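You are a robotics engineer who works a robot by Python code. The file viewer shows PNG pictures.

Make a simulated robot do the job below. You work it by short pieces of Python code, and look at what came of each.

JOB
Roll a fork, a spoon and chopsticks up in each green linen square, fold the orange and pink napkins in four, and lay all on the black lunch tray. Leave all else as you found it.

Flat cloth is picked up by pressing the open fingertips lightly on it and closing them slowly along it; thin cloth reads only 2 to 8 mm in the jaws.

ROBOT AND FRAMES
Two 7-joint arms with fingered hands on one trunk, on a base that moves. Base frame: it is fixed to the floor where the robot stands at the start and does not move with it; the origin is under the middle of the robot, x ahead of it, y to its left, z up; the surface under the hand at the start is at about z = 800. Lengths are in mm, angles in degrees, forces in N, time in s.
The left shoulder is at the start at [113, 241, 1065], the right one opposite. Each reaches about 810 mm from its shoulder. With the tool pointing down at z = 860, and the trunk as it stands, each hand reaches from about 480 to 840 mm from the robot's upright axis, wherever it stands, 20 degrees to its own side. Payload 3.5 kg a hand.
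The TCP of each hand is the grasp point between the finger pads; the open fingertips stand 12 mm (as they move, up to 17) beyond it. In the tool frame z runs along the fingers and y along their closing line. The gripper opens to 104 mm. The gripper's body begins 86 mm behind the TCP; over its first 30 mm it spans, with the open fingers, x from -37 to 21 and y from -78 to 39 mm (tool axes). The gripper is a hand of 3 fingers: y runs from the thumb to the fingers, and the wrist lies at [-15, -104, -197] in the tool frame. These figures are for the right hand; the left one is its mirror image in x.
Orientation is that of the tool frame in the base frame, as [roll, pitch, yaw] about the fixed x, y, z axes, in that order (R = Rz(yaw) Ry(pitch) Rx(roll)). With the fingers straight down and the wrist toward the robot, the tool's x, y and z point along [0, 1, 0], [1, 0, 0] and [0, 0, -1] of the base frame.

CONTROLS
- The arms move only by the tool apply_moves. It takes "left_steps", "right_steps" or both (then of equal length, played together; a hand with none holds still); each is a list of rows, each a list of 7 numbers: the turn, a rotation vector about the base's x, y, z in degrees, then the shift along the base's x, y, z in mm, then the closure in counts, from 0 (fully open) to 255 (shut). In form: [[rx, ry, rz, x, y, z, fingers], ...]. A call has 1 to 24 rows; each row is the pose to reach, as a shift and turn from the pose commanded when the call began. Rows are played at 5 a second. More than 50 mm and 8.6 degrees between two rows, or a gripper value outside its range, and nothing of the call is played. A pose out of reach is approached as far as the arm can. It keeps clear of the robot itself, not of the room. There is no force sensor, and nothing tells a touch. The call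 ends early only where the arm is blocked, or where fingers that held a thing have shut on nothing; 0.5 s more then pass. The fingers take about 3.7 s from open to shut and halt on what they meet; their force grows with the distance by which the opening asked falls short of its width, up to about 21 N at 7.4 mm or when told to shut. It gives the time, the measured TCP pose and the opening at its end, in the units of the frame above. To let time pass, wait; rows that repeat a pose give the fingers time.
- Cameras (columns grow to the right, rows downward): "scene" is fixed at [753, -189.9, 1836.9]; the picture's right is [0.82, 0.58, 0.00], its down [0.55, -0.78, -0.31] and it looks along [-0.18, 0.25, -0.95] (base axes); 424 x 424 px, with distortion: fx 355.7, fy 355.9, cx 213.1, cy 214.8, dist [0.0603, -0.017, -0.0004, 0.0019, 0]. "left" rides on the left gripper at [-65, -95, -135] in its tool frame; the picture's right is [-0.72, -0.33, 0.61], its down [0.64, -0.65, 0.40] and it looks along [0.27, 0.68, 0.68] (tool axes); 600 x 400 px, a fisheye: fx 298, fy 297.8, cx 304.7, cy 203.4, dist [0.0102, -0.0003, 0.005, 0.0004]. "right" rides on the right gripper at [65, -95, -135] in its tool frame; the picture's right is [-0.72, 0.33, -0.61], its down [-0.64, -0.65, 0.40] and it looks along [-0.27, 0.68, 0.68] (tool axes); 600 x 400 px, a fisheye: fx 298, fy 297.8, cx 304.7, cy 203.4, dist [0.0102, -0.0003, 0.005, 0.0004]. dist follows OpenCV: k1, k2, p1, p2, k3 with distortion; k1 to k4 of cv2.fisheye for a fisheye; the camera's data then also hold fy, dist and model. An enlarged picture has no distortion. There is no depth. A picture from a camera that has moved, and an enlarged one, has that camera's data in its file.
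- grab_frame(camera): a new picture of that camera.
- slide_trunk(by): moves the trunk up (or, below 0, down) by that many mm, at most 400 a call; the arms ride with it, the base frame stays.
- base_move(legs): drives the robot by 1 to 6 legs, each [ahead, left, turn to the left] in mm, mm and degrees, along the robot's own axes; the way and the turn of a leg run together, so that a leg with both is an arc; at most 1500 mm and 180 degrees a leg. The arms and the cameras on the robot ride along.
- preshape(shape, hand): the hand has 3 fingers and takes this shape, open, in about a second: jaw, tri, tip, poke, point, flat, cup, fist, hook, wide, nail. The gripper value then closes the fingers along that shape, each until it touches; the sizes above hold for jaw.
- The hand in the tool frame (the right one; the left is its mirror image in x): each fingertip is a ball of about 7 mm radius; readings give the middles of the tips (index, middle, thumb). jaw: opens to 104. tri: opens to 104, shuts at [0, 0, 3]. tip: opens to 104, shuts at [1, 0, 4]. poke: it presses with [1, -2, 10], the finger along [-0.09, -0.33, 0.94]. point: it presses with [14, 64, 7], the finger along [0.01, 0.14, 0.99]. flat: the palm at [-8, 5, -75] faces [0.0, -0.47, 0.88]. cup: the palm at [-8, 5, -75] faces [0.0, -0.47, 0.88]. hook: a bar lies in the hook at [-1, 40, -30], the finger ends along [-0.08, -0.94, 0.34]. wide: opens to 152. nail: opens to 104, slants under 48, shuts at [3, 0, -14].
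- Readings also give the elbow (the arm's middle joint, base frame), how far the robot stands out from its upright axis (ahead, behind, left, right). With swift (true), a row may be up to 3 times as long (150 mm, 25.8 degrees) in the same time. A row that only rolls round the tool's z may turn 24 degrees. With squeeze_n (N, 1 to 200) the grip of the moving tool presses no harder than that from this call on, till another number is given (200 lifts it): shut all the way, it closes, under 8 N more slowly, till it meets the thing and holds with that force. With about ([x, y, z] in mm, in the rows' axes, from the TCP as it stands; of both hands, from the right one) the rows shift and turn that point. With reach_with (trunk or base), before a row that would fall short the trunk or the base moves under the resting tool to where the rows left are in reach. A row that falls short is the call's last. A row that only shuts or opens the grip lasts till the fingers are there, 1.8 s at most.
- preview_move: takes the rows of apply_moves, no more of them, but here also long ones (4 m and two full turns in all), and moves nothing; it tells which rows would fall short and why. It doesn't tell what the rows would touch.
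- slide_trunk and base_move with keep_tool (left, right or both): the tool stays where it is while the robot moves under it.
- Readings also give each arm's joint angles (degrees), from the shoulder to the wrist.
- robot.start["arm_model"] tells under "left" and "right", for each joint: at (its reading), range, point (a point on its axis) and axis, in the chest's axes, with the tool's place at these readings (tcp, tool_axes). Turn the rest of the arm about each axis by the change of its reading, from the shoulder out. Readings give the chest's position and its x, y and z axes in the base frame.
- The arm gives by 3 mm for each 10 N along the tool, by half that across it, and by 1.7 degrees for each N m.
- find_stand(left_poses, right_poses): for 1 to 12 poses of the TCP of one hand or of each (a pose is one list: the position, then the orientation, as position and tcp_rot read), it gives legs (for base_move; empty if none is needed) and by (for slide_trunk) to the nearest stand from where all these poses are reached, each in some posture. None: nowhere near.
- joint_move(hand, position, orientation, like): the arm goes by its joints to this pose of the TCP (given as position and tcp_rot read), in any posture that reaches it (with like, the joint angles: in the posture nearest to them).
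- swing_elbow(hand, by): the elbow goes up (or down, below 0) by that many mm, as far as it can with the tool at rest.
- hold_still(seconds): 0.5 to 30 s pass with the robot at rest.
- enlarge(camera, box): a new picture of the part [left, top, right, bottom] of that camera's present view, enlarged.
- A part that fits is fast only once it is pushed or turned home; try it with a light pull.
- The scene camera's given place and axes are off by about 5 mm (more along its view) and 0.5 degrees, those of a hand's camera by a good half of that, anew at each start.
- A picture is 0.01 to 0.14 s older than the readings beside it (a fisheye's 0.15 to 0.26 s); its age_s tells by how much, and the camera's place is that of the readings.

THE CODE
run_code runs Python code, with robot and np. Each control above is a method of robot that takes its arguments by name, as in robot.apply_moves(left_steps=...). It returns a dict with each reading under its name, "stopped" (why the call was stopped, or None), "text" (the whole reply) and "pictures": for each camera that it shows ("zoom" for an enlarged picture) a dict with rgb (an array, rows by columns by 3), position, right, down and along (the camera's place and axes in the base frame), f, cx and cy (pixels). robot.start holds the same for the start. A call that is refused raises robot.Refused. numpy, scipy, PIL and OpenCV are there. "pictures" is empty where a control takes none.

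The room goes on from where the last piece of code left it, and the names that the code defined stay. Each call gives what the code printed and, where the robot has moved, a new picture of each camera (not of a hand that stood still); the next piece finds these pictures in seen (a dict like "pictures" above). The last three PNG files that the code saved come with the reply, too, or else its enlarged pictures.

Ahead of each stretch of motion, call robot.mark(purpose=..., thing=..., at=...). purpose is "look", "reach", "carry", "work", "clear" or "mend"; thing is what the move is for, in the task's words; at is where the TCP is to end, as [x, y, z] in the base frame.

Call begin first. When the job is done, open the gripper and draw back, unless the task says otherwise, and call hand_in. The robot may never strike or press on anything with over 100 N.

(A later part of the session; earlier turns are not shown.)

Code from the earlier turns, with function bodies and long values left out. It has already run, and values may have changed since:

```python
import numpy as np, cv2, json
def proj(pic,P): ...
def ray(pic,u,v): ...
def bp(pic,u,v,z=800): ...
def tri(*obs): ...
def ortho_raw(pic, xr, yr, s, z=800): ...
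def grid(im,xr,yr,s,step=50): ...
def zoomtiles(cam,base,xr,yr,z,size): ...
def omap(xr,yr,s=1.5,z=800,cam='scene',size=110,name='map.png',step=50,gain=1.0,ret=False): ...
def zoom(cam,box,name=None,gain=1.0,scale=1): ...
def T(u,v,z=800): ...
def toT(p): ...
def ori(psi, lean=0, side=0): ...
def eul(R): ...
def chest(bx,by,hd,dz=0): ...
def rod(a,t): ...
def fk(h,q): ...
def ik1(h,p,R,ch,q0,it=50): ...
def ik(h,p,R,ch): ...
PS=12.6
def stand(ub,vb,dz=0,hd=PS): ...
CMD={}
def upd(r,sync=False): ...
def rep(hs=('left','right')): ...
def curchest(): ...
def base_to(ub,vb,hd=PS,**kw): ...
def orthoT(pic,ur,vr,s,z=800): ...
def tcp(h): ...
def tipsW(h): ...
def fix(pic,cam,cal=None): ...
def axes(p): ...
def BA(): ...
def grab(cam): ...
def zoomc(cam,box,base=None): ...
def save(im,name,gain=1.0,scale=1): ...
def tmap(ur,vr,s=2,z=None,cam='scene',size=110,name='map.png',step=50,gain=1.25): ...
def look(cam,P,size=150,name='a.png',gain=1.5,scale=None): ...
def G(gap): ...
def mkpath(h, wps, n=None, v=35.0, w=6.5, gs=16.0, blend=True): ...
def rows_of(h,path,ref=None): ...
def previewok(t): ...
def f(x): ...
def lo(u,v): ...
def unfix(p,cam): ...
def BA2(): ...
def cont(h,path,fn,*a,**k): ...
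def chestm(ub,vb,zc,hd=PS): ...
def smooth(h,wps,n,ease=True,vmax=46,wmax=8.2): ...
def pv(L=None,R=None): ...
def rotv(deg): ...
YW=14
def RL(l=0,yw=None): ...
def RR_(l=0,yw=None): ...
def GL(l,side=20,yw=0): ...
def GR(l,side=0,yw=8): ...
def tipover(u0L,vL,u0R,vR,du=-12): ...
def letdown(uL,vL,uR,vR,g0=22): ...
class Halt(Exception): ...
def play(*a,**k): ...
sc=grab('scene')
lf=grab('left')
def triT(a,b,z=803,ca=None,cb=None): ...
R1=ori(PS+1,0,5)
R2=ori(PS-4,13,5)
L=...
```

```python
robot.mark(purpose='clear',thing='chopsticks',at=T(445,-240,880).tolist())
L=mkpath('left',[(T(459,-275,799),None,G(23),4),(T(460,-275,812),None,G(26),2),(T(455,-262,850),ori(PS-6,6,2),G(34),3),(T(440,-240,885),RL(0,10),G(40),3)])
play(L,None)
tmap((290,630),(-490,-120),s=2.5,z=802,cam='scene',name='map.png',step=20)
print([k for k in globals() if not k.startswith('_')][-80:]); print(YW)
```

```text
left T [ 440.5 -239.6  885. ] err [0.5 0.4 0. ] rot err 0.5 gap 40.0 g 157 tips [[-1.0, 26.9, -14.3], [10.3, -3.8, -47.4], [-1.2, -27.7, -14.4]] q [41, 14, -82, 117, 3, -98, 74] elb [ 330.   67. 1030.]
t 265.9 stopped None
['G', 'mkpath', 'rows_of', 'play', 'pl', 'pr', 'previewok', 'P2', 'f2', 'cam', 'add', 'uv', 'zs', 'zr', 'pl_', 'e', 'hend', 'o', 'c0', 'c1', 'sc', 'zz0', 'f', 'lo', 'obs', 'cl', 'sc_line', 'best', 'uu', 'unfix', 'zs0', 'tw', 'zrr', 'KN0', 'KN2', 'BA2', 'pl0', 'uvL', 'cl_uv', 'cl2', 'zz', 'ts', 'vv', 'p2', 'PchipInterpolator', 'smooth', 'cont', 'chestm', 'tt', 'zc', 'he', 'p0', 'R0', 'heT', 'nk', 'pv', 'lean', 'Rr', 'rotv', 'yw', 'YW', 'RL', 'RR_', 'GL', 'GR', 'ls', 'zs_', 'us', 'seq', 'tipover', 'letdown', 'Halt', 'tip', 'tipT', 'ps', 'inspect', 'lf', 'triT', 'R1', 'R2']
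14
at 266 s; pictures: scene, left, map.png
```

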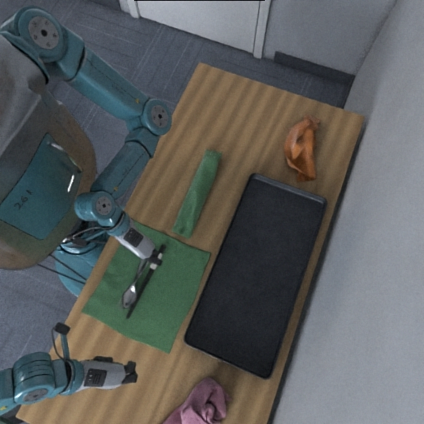

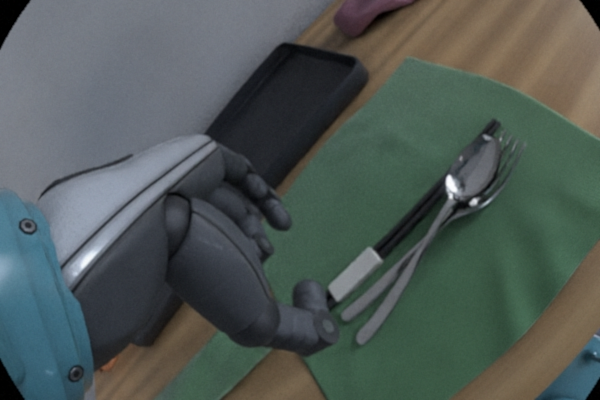

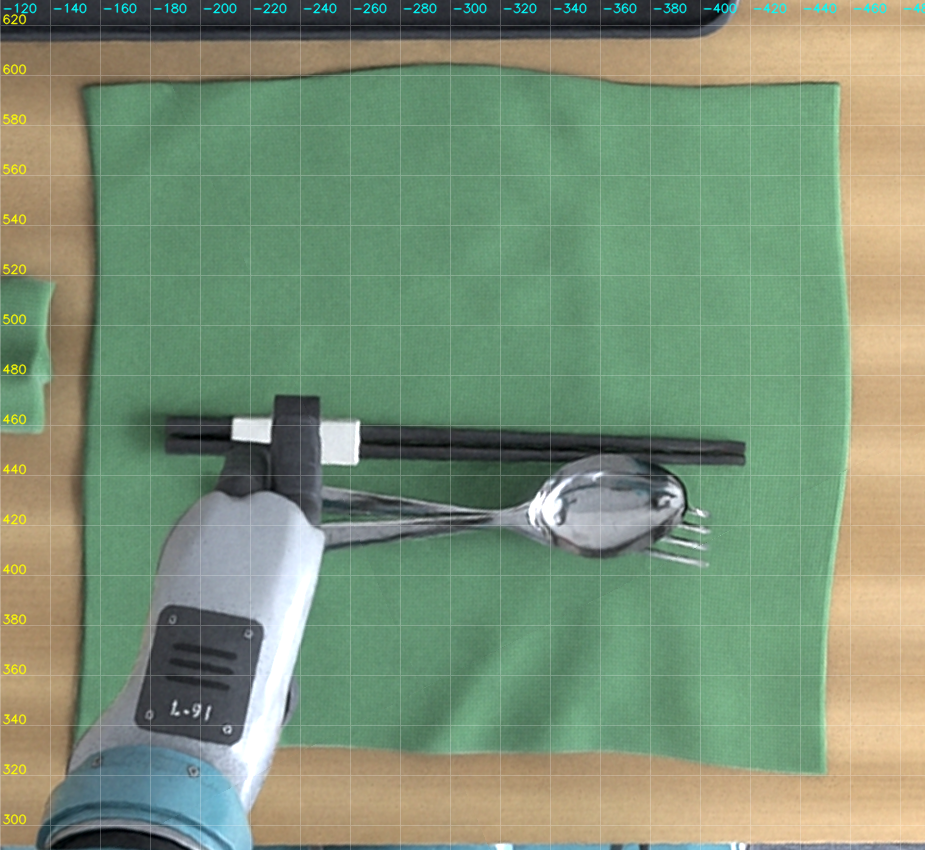

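```python
robot.mark(purpose='reach',thing='green linen square',at=T(360,-203,808).tolist())
r=upd(robot.preshape(shape='jaw',hand='left'),'left'); CMD['left'][2]=0
gR=CMD['right'][2]
base_to(96,-303,keep_tool='both'); rep()
L=mkpath('left',[(T(385,-210,870),RL(-1),G(55),8),(T(361,-203,828),RL(-1.2),G(39),6)])
Rr=mkpath('right',[(T(390,-420,875),RR_(-1),G(39),8),(T(357,-403,828),RR_(-1.2),G(39),6)])
play(L,Rr)
print(np.round([toT(p) for p in tipsW('left')],1));print(np.round([toT(p) for p in tipsW('right')],1))
z=look('left',T(345,-203,802),200,'a.png');z=look('right',T(345,-403,802),200,'b.png')
tmap((290,500),(-490,-120),s=2.5,z=802,cam='scene',name='map.png',step=20)
```

```text
base [  92.4 -303.6] 12.5 stopped None
left T [ 440.3 -239.   885.1] err [0. 0. 0.] rot err 0.0 gap 101.9 g 0 tips [[-6.1, 57.3, 3.3], [10.7, 59.0, 4.9], [0.1, -60.2, 2.1]] q [40, 31, -79, 128, 5, -92, 73] elb [ 308.   68. 1049.]
right T [ 508.  -503.3  911.5] err [0. 0. 0.] rot err 0.0 gap 33.5 g 172 tips [[5.4, 23.5, 4.2], [-10.5, 24.4, 3.4], [0.1, -24.6, 2.4]] q [28, 54, -48, 127, 28, -69, 55] elb [ 242. -773. 1097.]
t 269.6 stopped None
left T [ 360.6 -202.6  827.7] err [-0.4  0.4 -0.3] rot err 0.1 gap 39.2 g 159 tips [[-4.8, 26.6, 3.7], [11.8, 26.7, 3.9], [0.4, -25.9, 2.7]] q [29, 41, -89, 132, -13, -82, 78] elb [ 246.  115. 1045.]
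right T [ 356.4 -402.8  828.3] err [-0.6  0.2  0.3] rot err 0.3 gap 38.2 g 159 tips [[6.3, 27.2, 4.1], [-11.3, 27.0, 3.5], [0.0, -26.5, 2.5]] q [10, 39, -70, 132, -17, -78, 63] elb [ 177. -712. 1019.]
t 272.9 stopped None
[[ 385.3 -213.7  824.5]
 [ 389.4 -197.6  824.4]
 [ 335.6 -196.   824.5]]
[[ 381.4 -390.1  824.8]
 [ 385.4 -407.3  825.4]
 [ 330.7 -409.1  825.2]]
at 273 s; pictures: scene, right, left, a.png, b.png, map.png
```

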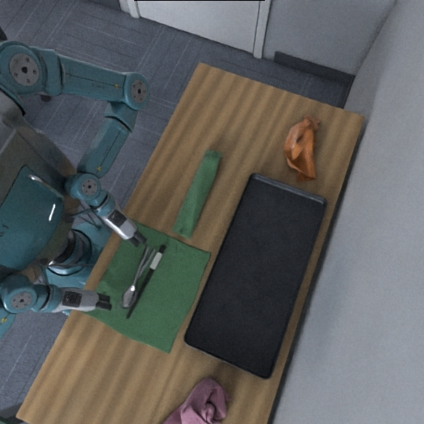

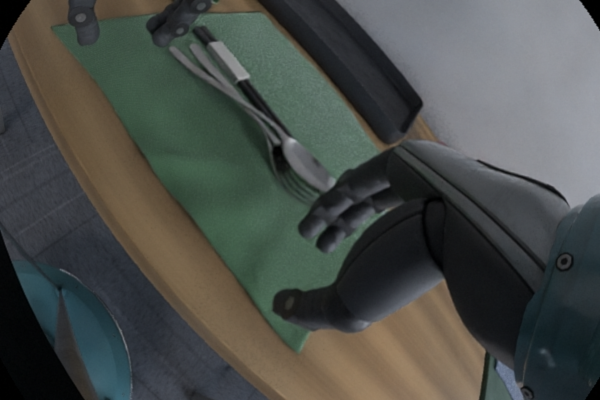

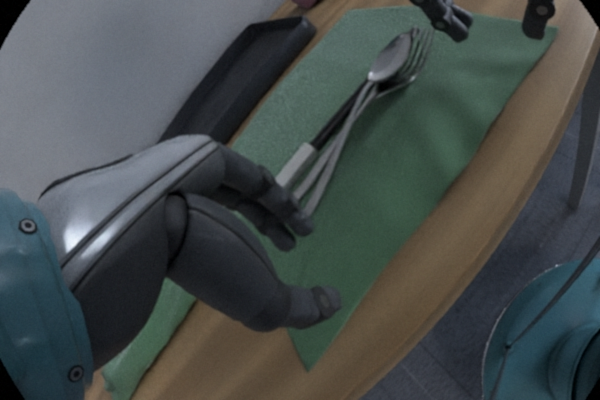

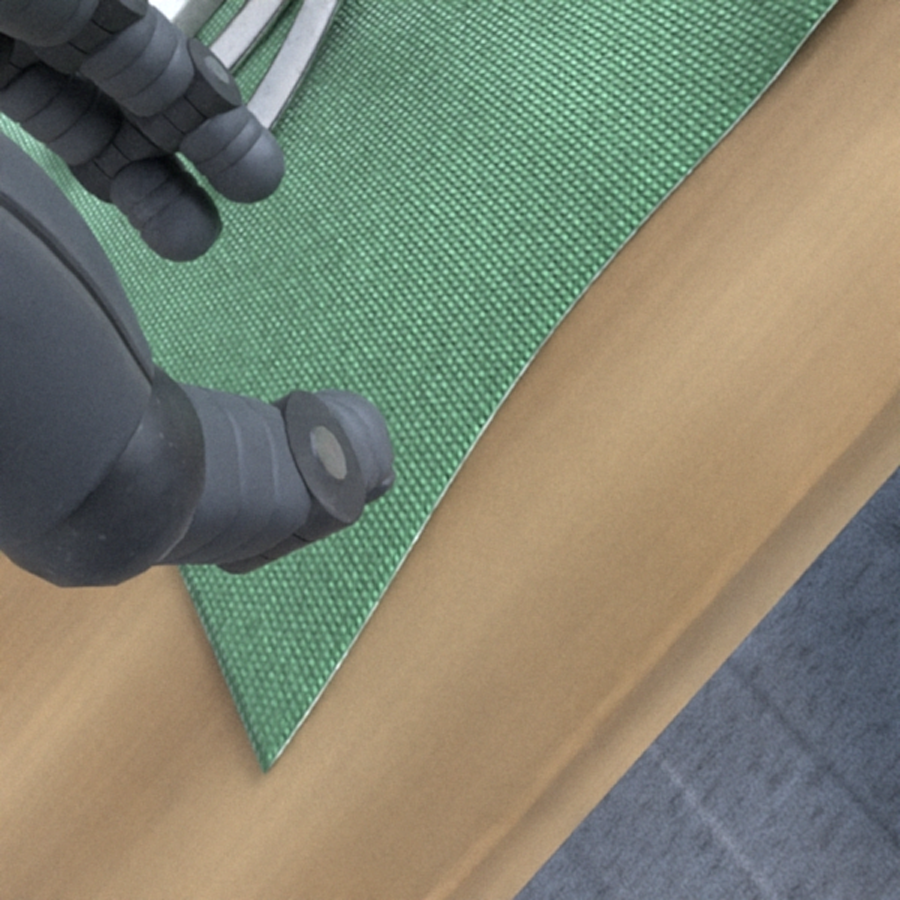

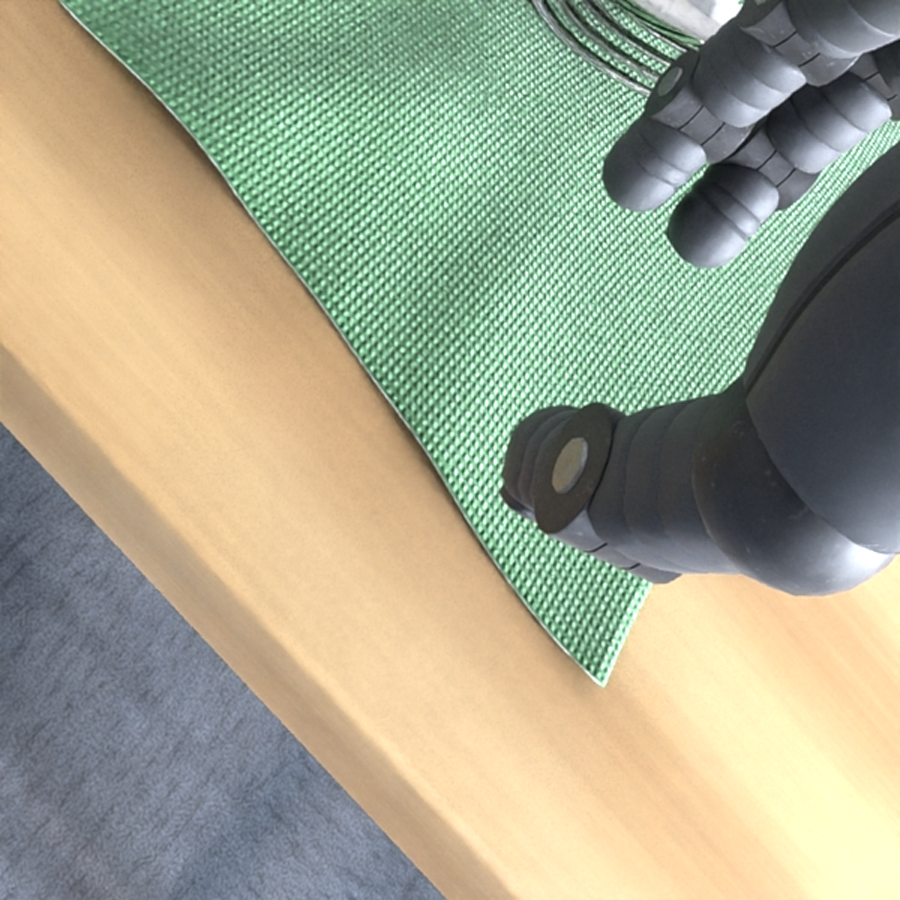

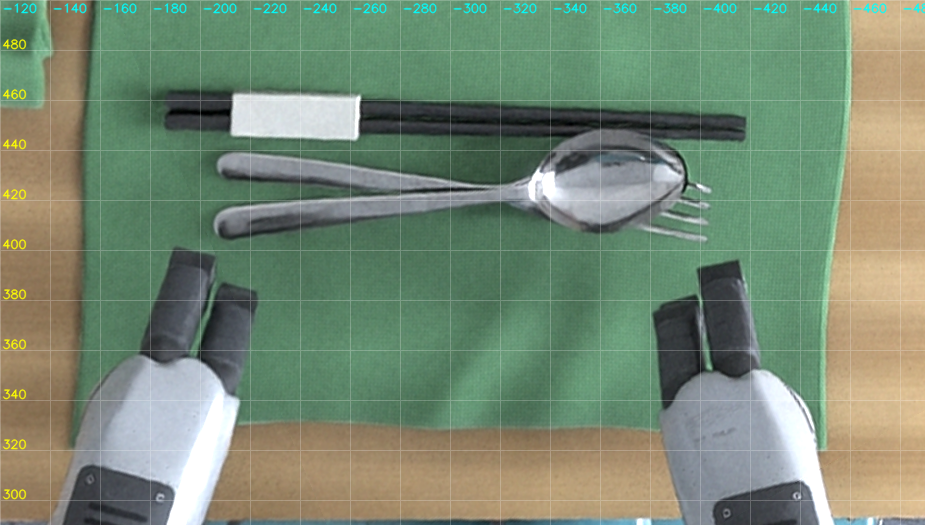

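```python
L=mkpath('left',[(T(359.5,-203,815),None,None,2),(T(359.5,-203,808),None,None,2),(None,None,255,12),(None,None,255,2)])
Rr=mkpath('right',[(T(356.5,-403,815),None,None,2),(T(356.5,-403,808),None,None,2),(None,None,255,12),(None,None,255,2)])
play(L,Rr,squeeze_n=17)
z=look('left',T(358,-203,806),160,'a.png');z=look('right',T(356,-403,806),160,'b.png')
tmap((290,500),(-490,-120),s=2.5,z=802,cam='scene',name='map.png',step=20)
```

```text
left T [ 360.1 -204.1  810.6] err [ 0.6 -1.1  2.6] rot err 0.3 gap 6.8 g 255 tips [[-5.5, 8.2, 2.2], [10.2, 6.2, 2.7], [0.6, 0.5, -0.9]] q [27, 41, -90, 128, -15, -79, 79] elb [ 240.  113. 1041.]
right T [ 356.9 -402.1  811.3] err [0.4 0.9 3.3] rot err 0.6 gap 5.0 g 255 tips [[6.1, 9.3, 2.7], [-11.8, 7.1, 2.1], [0.3, -3.7, 1.5]] q [9, 39, -70, 129, -18, -75, 65] elb [ 173. -711. 1018.]
t 278.4 stopped None
at 278 s; pictures: scene, right, left, a.png, b.png, map.png
```

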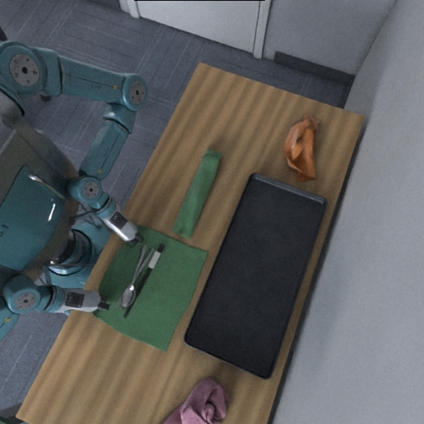

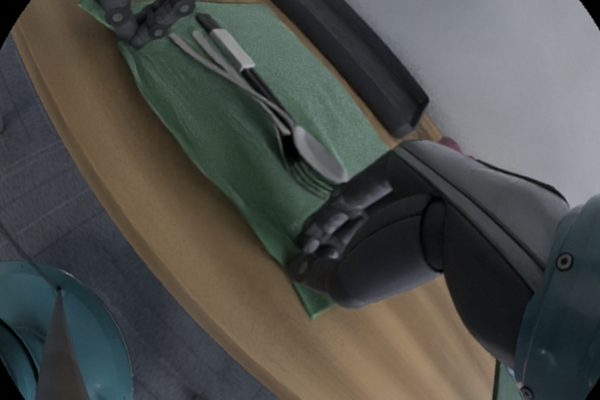

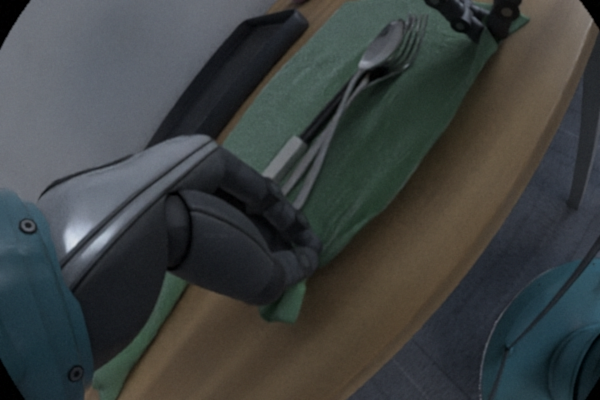

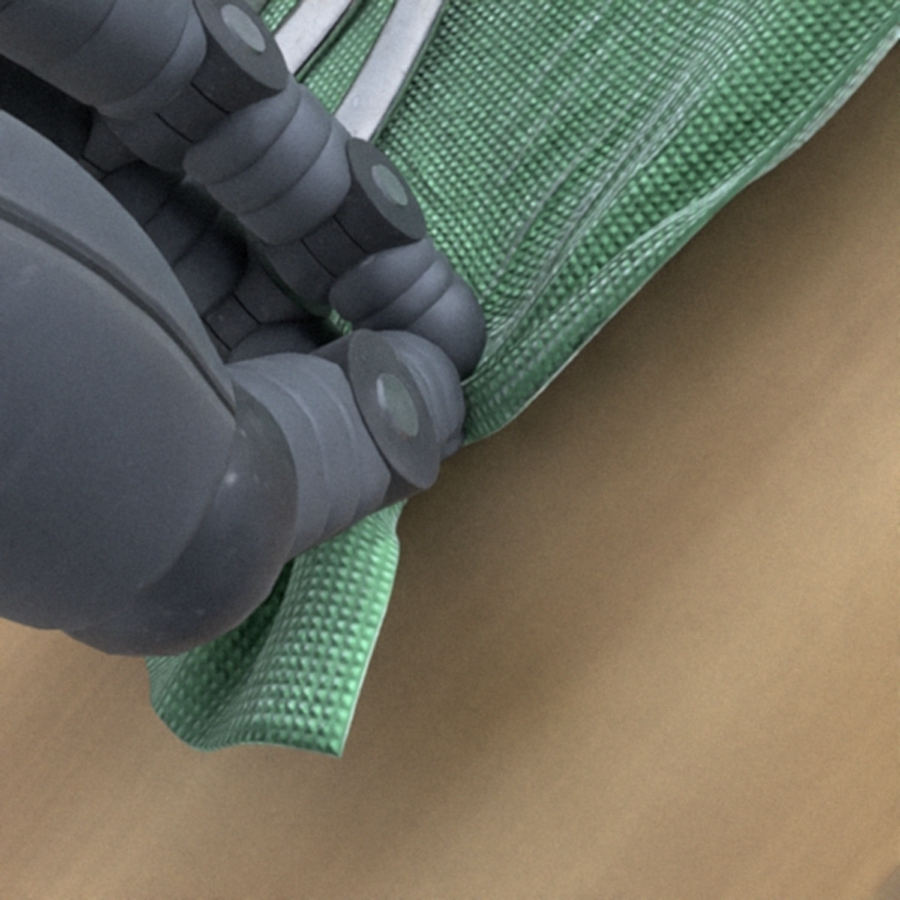

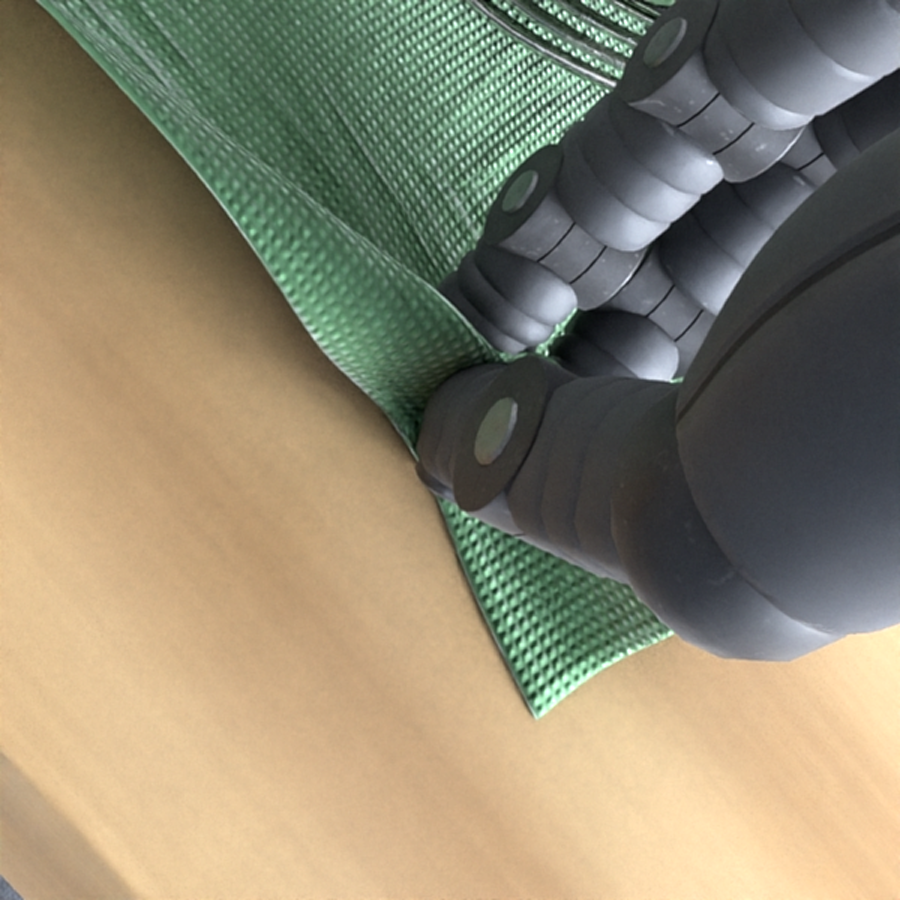

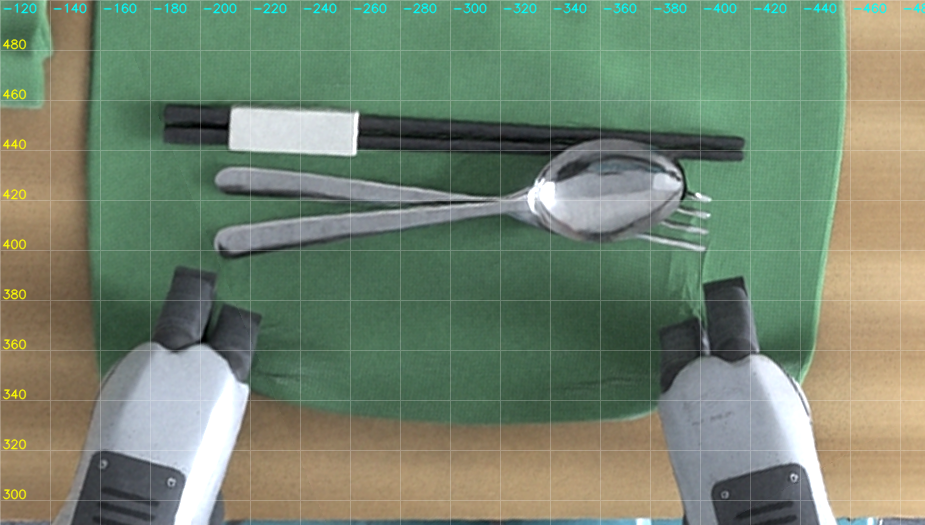

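```python
robot.mark(purpose='work',thing='green linen square',at=T(463,-203,832).tolist())
wp=[(362,822,2,14),(373,843,12,13),(407,856,27,11),(442,849,43,9),(461,833,53,8)]
L=smooth('left',[(T(u+1,-203,z),RL(l,y),None) for u,z,l,y in wp],16)
Rr=smooth('right',[(T(u,-403,z),RR_(l,y),None) for u,z,l,y in wp],16)
play(L,Rr)
z=look('left',T(440,-290,810),330,'a.png');z=look('right',T(440,-320,810),330,'b.png')
tmap((330,630),(-490,-120),s=2.5,z=805,cam='scene',name='map.png',step=20)
```

```text
left T [ 461.9 -202.7  833.2] err [-0.1  0.3  0.2] rot err 0.1 gap 6.5 g 255 tips [[-4.0, 7.4, 2.1], [11.3, 5.9, 1.1], [0.9, 1.3, -1.2]] q [52, 22, -68, 78, 67, -91, 44] elb [ 365.   24. 1079.]
right T [ 460.9 -403.5  833. ] err [-0.1 -0.5  0. ] rot err 0.3 gap 5.0 g 255 tips [[6.1, 9.3, 2.7], [-10.7, 7.0, 2.0], [0.3, -3.7, 1.5]] q [41, 16, -50, 78, 52, -101, 38] elb [ 337. -606. 1043.]
t 282.1 stopped None
at 282 s; pictures: scene, right, left, a.png, b.png, map.png
```

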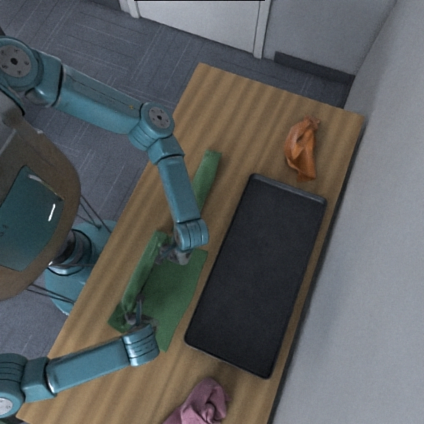

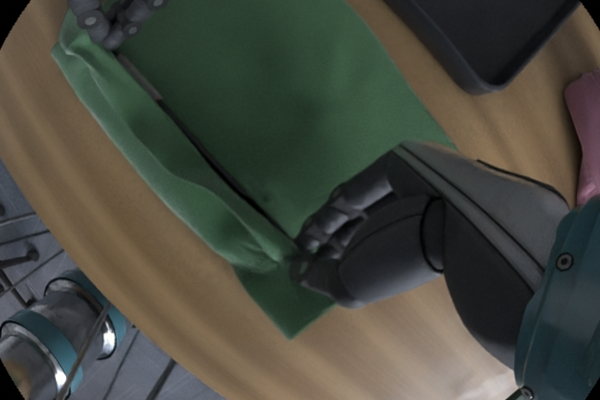

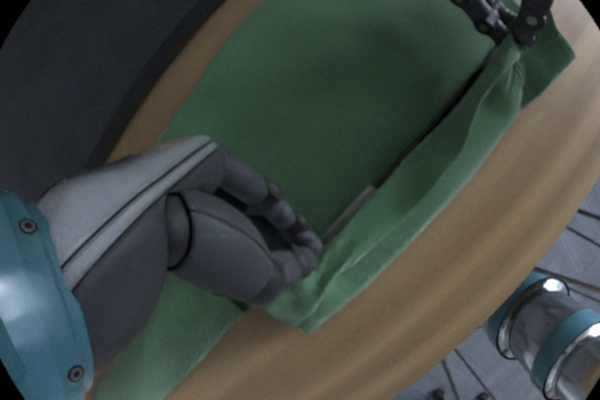

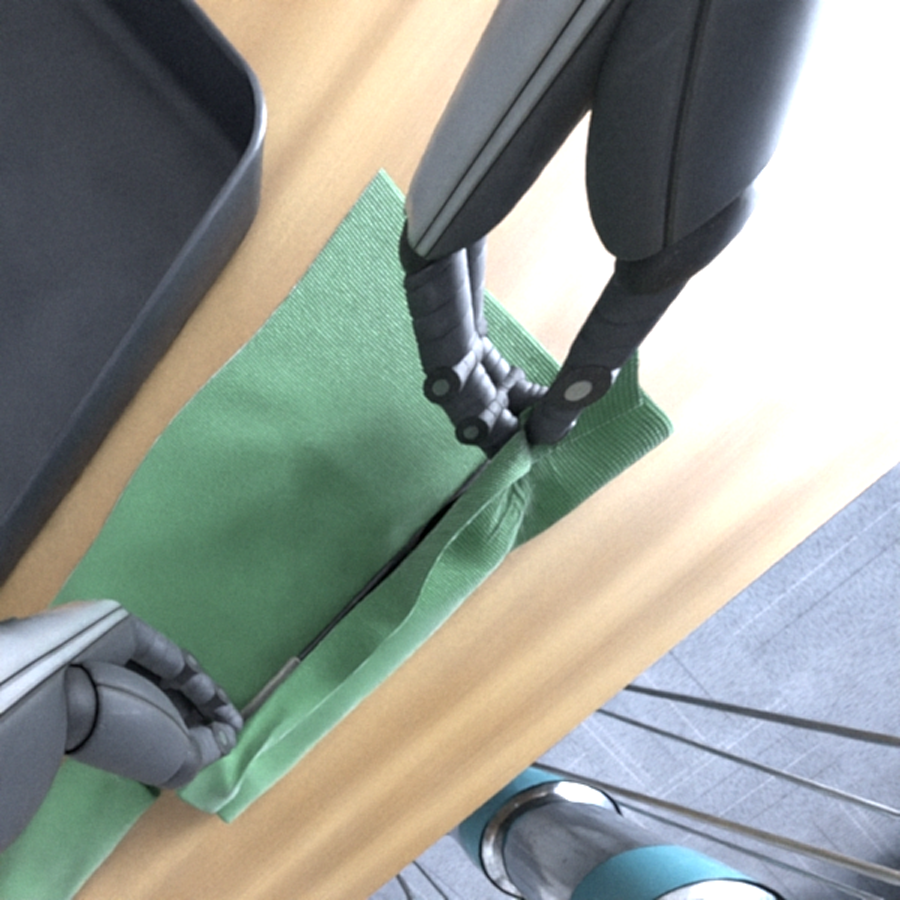

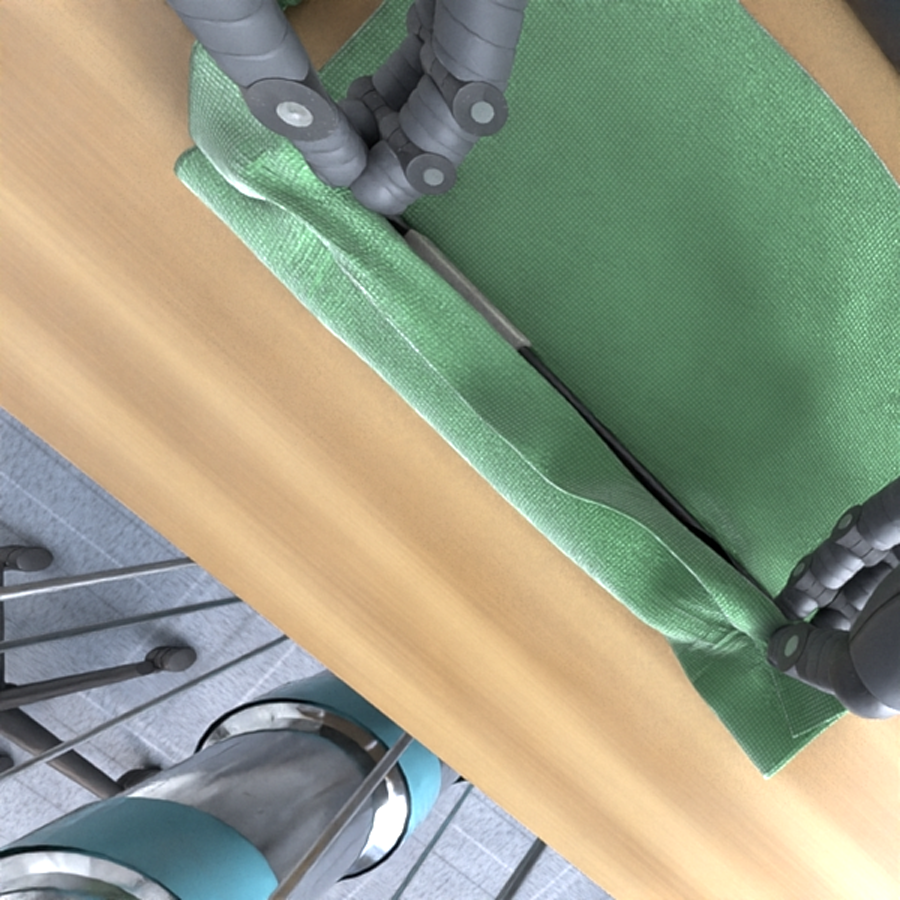

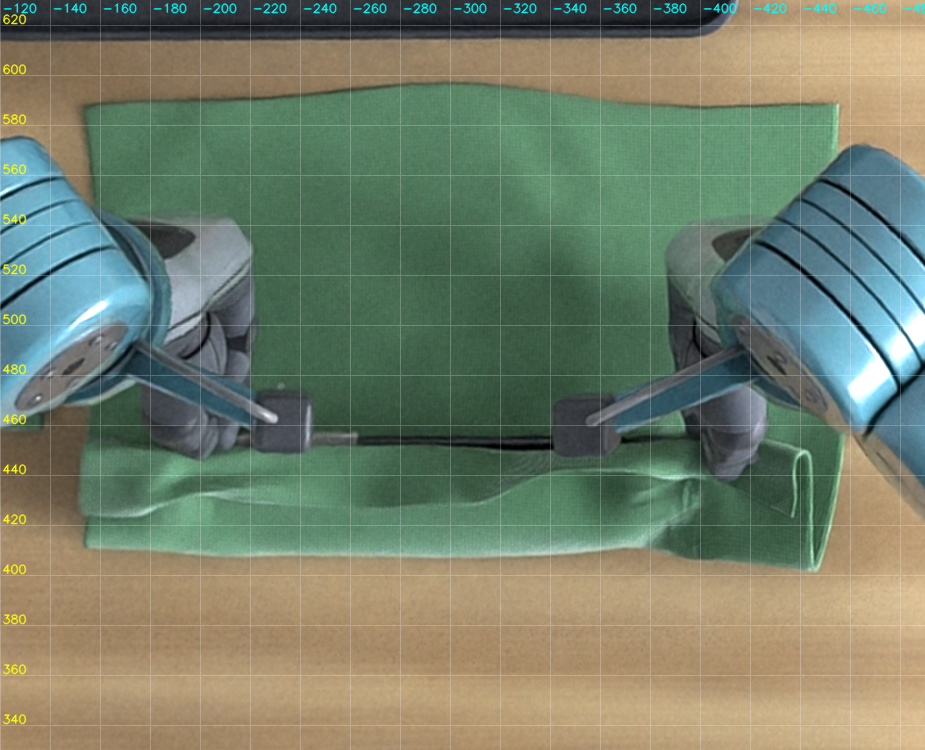

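```python
L=smooth('left',[(T(474,-203,827),RL(53,8),None),(T(481,-203,822.5),RL(52,8),None)],4)
Rr=smooth('right',[(T(473,-403,827),RR_(53,8),None),(T(480,-403,822.5),RR_(52,8),None)],4)
L=cont('left',L,mkpath,[(T(479,-203,829),RL(50,8),G(18),3),(T(484,-203,839),RL(46,8),G(34),3),(T(495,-203,856),RL(36,8),G(48),3)])
Rr=cont('right',Rr,mkpath,[(T(478,-403,829),RR_(50,8),G(18),3),(T(483,-403,839),RR_(46,8),G(34),3),(T(494,-403,856),RR_(36,8),G(48),3)])
play(L,Rr)
z=look('left',T(455,-310,810),330,'a.png');z=look('right',T(455,-300,810),330,'b.png')
tmap((330,630),(-490,-120),s=2.5,z=805,cam='scene',name='map.png',step=20)
```

```text
left T [ 494.8 -203.2  856.1] err [-0.2 -0.2  0.1] rot err 0.1 gap 47.5 g 137 tips [[-5.3, 30.8, 4.1], [11.1, 30.9, 3.9], [0.3, -32.1, 2.8]] q [54, 27, -70, 92, 56, -86, 52] elb [ 364.   52. 1092.]
right T [ 493.8 -402.9  856.4] err [-0.2  0.1  0.4] rot err 0.2 gap 44.3 g 137 tips [[6.4, 30.7, 3.6], [-10.7, 31.2, 3.8], [0.4, -32.0, 3.5]] q [41, 21, -50, 93, 43, -97, 43] elb [ 331. -628. 1045.]
t 285.3 stopped None
at 285 s; pictures: scene, right, left, a.png, b.png, map.png
```

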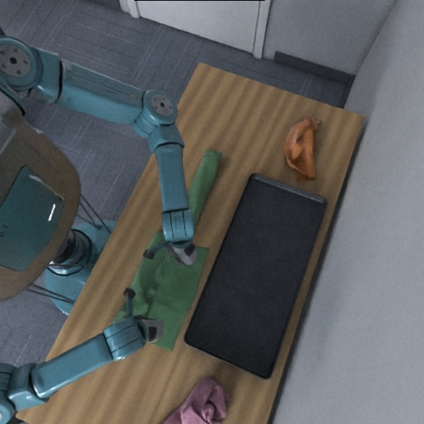

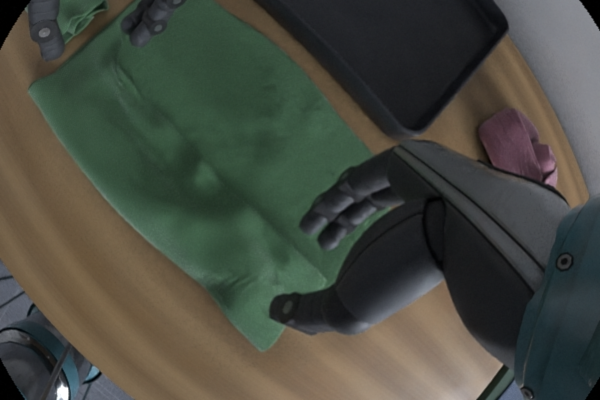

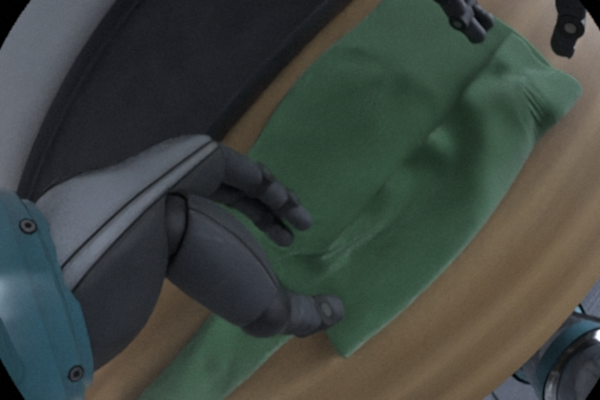

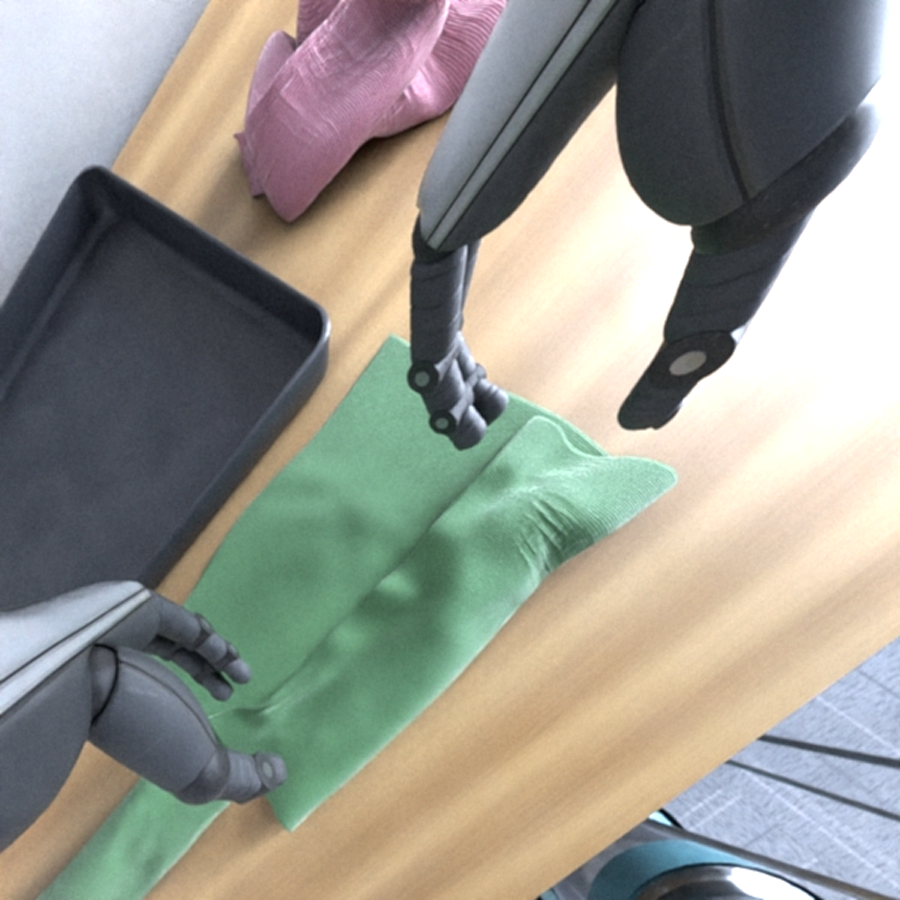

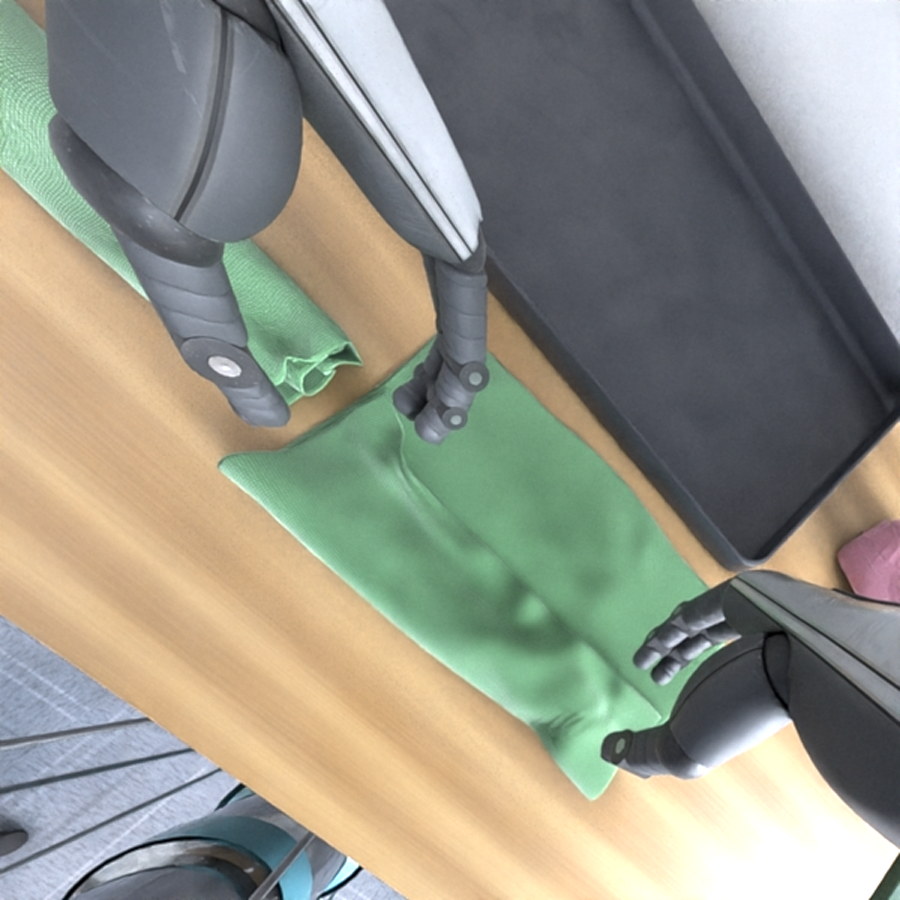

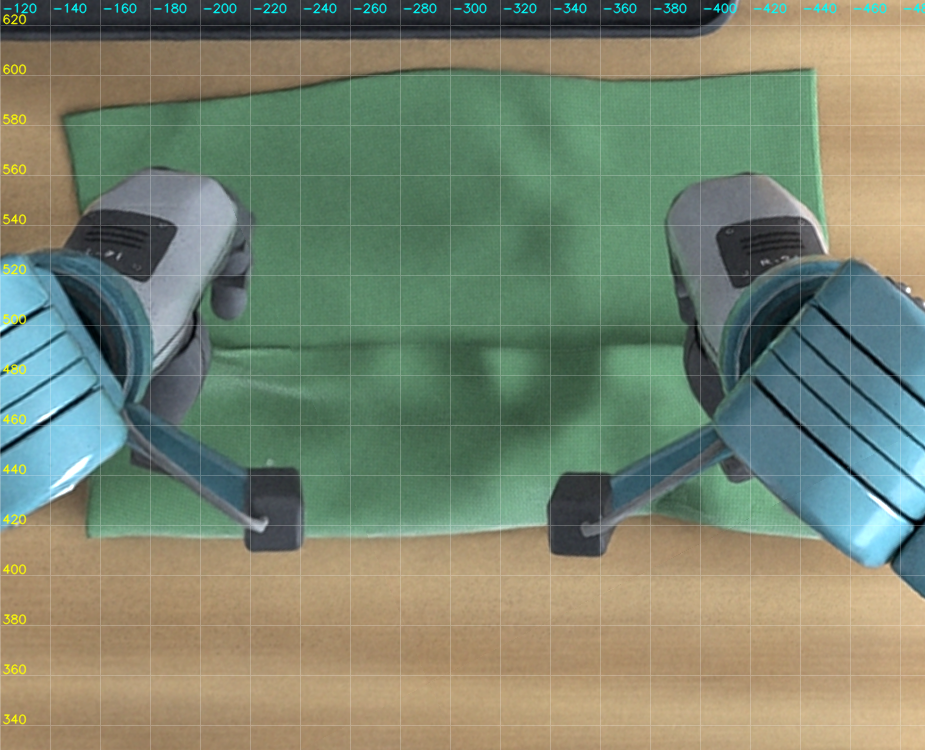

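```python
tmap((390,540),(-470,-130),s=3,z=812,cam='left',size=200,name='a.png',step=20)
tmap((390,540),(-470,-130),s=3,z=812,cam='right',size=200,name='b.png',step=20)
```

```text
at 285 s; pictures: a.png, b.png
```

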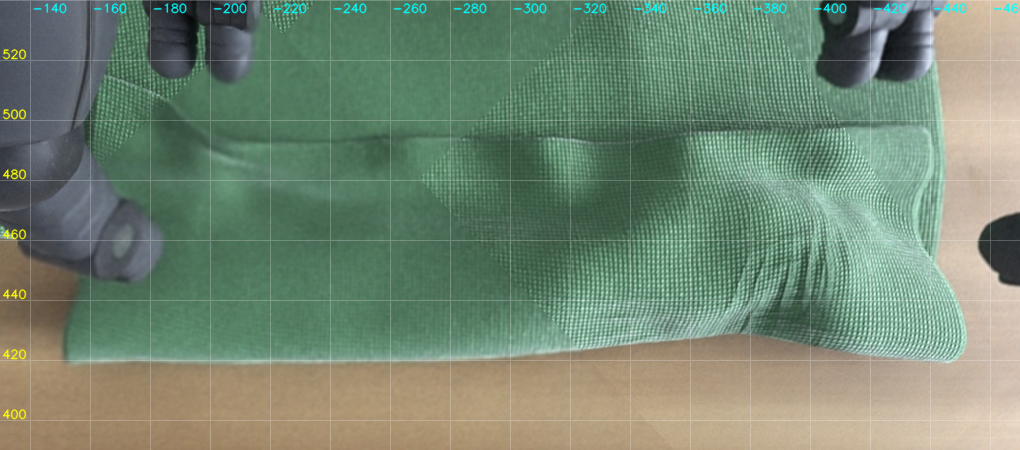

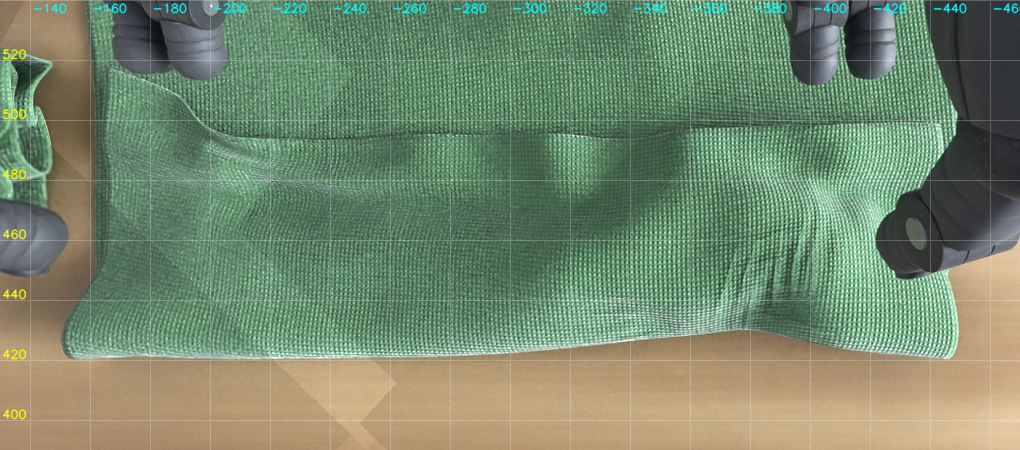

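```python
def HL(l): return RL(l,12)
def HR(l): return GR(l,20,0)
robot.mark(purpose='work',thing='green linen square',at=T(444,-229,813).tolist())
L=smooth('left',[(T(475,-212,866),RL(18,10),G(58)),(T(448,-226,848),HL(0),G(62)),(T(444,-229,826),HL(-4.5),G(62))],11)
Rr=smooth('right',[(T(478,-385,866),GR(18,8,4),G(60)),(T(457,-358,848),GR(-1,18,0),G(66)),(T(453,-353,828),HR(-7),G(66))],11)
n=max(len(L),len(Rr)); L+= [L[-1]]*(n-len(L)); Rr+=[Rr[-1]]*(n-len(Rr))
L=cont('left',L,mkpath,[(T(444,-229,813),None,None,3)]); Rr=cont('right',Rr,mkpath,[(T(453,-353,814),None,None,3)])
play(L,Rr)
print(np.round([toT(p) for p in tipsW('left')],1));print(np.round([toT(p) for p in tipsW('right')],1))
z=look('left',T(450,-290,810),330,'a.png');z=look('right',T(450,-290,810),330,'b.png')
```

```text
left T [ 444.1 -229.4  814.7] err [ 0.1 -0.4  1.7] rot err 0.1 gap 60.1 g 103 tips [[-5.7, 38.2, 4.2], [11.3, 37.4, 3.7], [-0.5, -38.0, 2.5]] q [36, 34, -87, 118, -7, -76, 78] elb [ 288.   81. 1043.]
right T [ 452.7 -352.9  817.3] err [-0.3  0.1  3.3] rot err 0.3 gap 67.0 g 93 tips [[6.4, 39.9, 3.8], [-11.2, 39.3, 3.7], [1.5, -40.3, 2.8]] q [10, 30, -57, 116, -14, -57, 77] elb [ 184. -674.  999.]
t 288.7 stopped None
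[[ 480.4 -243.   813.4]
 [ 483.2 -226.2  814.1]
 [ 407.1 -221.9  809.3]]
[[ 492.5 -345.6  820.8]
 [ 492.6 -362.1  814.8]
 [ 413.  -350.4  810.3]]
at 289 s; pictures: scene, right, left, a.png, b.png
```

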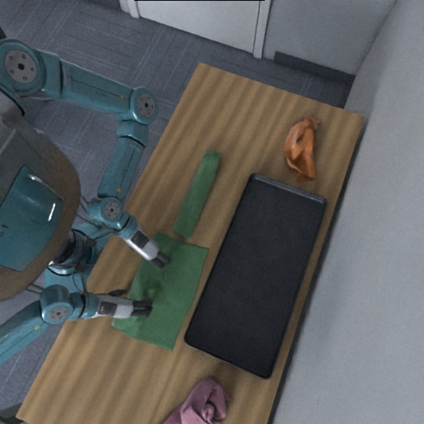

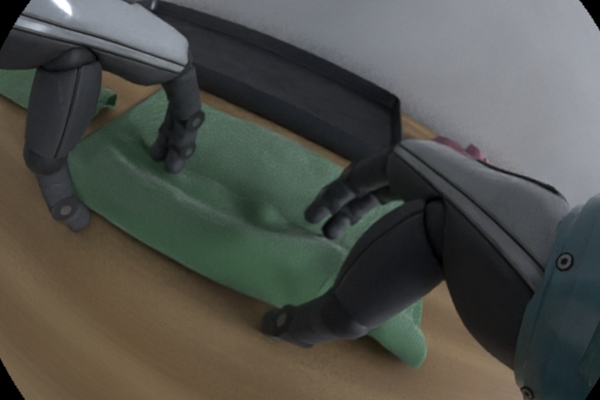

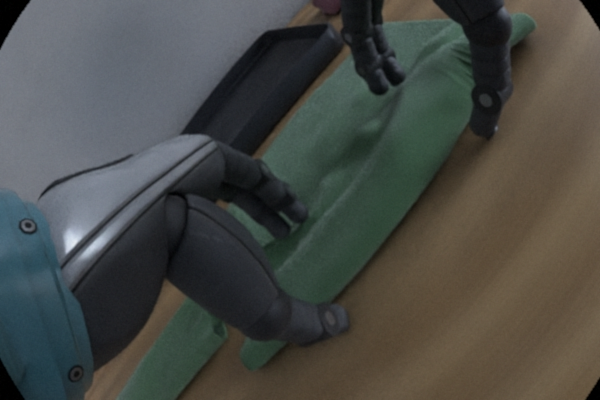

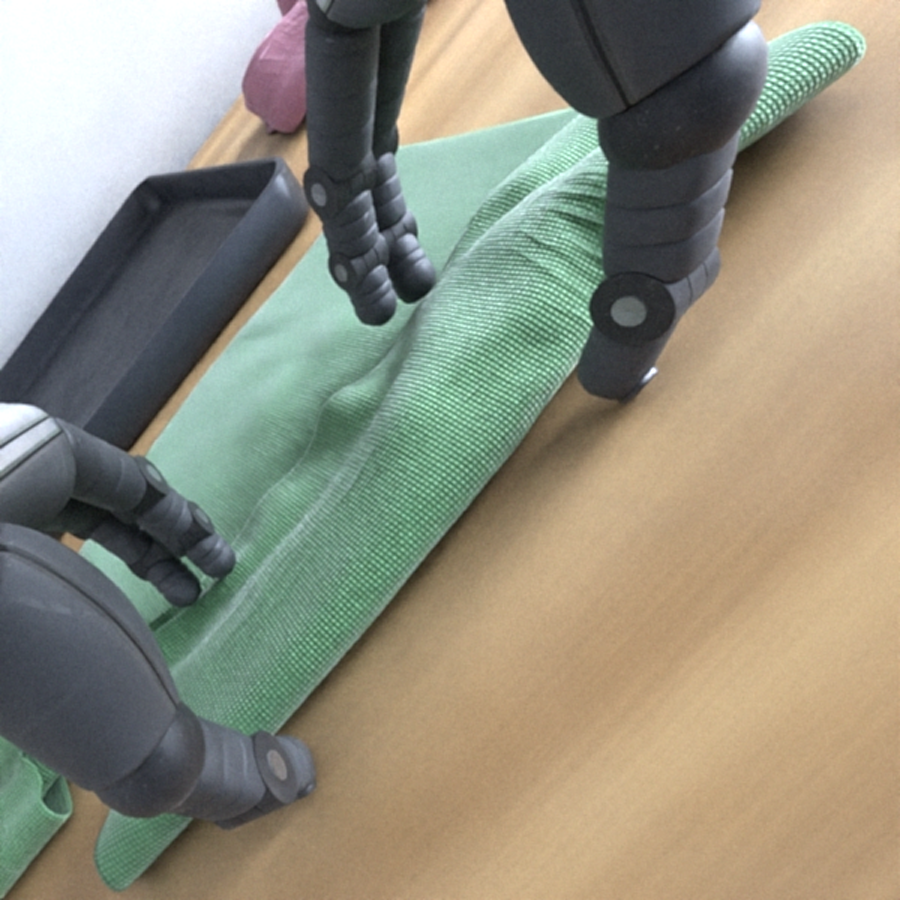

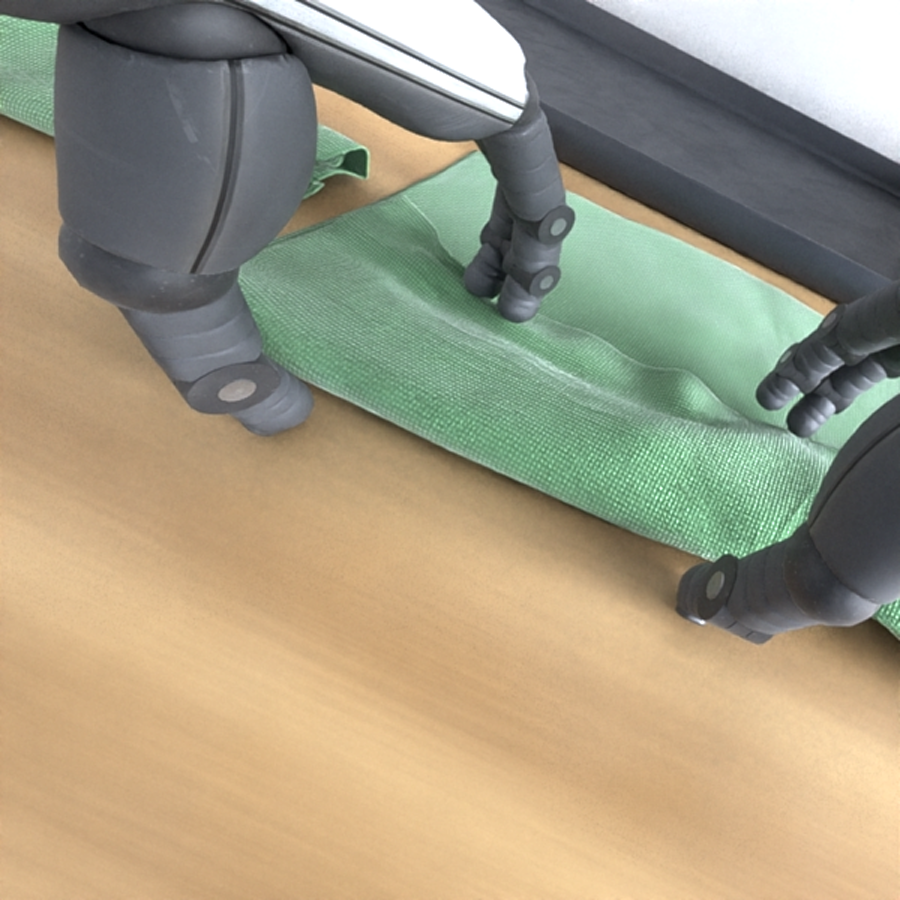

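```python
L=mkpath('left',[(T(444,-229,812.5),HL(-2),G(58),2),(T(444,-229,812),HL(-3),255,11),(None,None,255,2)])
Rr=mkpath('right',[(T(453,-353,814),HR(-3.5),G(63),2),(T(452,-353,814),HR(-5),255,11),(None,None,255,2)])
play(L,Rr,squeeze_n=12)
print(np.round([toT(p) for p in tipsW('left')],1));print(np.round([toT(p) for p in tipsW('right')],1))
z=look('left',T(450,-290,810),330,'a.png');z=look('right',T(450,-290,810),330,'b.png')
tmap((330,630),(-490,-120),s=2.5,z=805,cam='scene',name='map.png',step=20)
```

```text
left T [ 445.  -229.5  814.7] err [ 1.  -0.5  2.7] rot err 0.5 gap 20.2 g 255 tips [[-6.5, 18.5, 3.7], [11.4, 16.0, 3.1], [-0.7, -18.2, 3.0]] q [37, 34, -86, 118, -5, -77, 78] elb [ 288.   80. 1043.]
right T [ 451.9 -353.3  816. ] err [-0.1 -0.3  2. ] rot err 0.4 gap 28.8 g 255 tips [[5.9, 18.4, 3.2], [-10.9, 24.5, 4.1], [1.0, -17.6, 2.3]] q [10, 30, -57, 116, -11, -58, 76] elb [ 187. -674.  999.]
t 291.8 stopped None
[[ 461.9 -239.6  812. ]
 [ 463.1 -221.6  812.6]
 [ 427.2 -226.5  810.7]]
[[ 470.4 -346.7  816.6]
 [ 476.9 -362.2  810.5]
 [ 434.5 -351.5  812.7]]
at 292 s; pictures: scene, right, left, a.png, b.png, map.png
```

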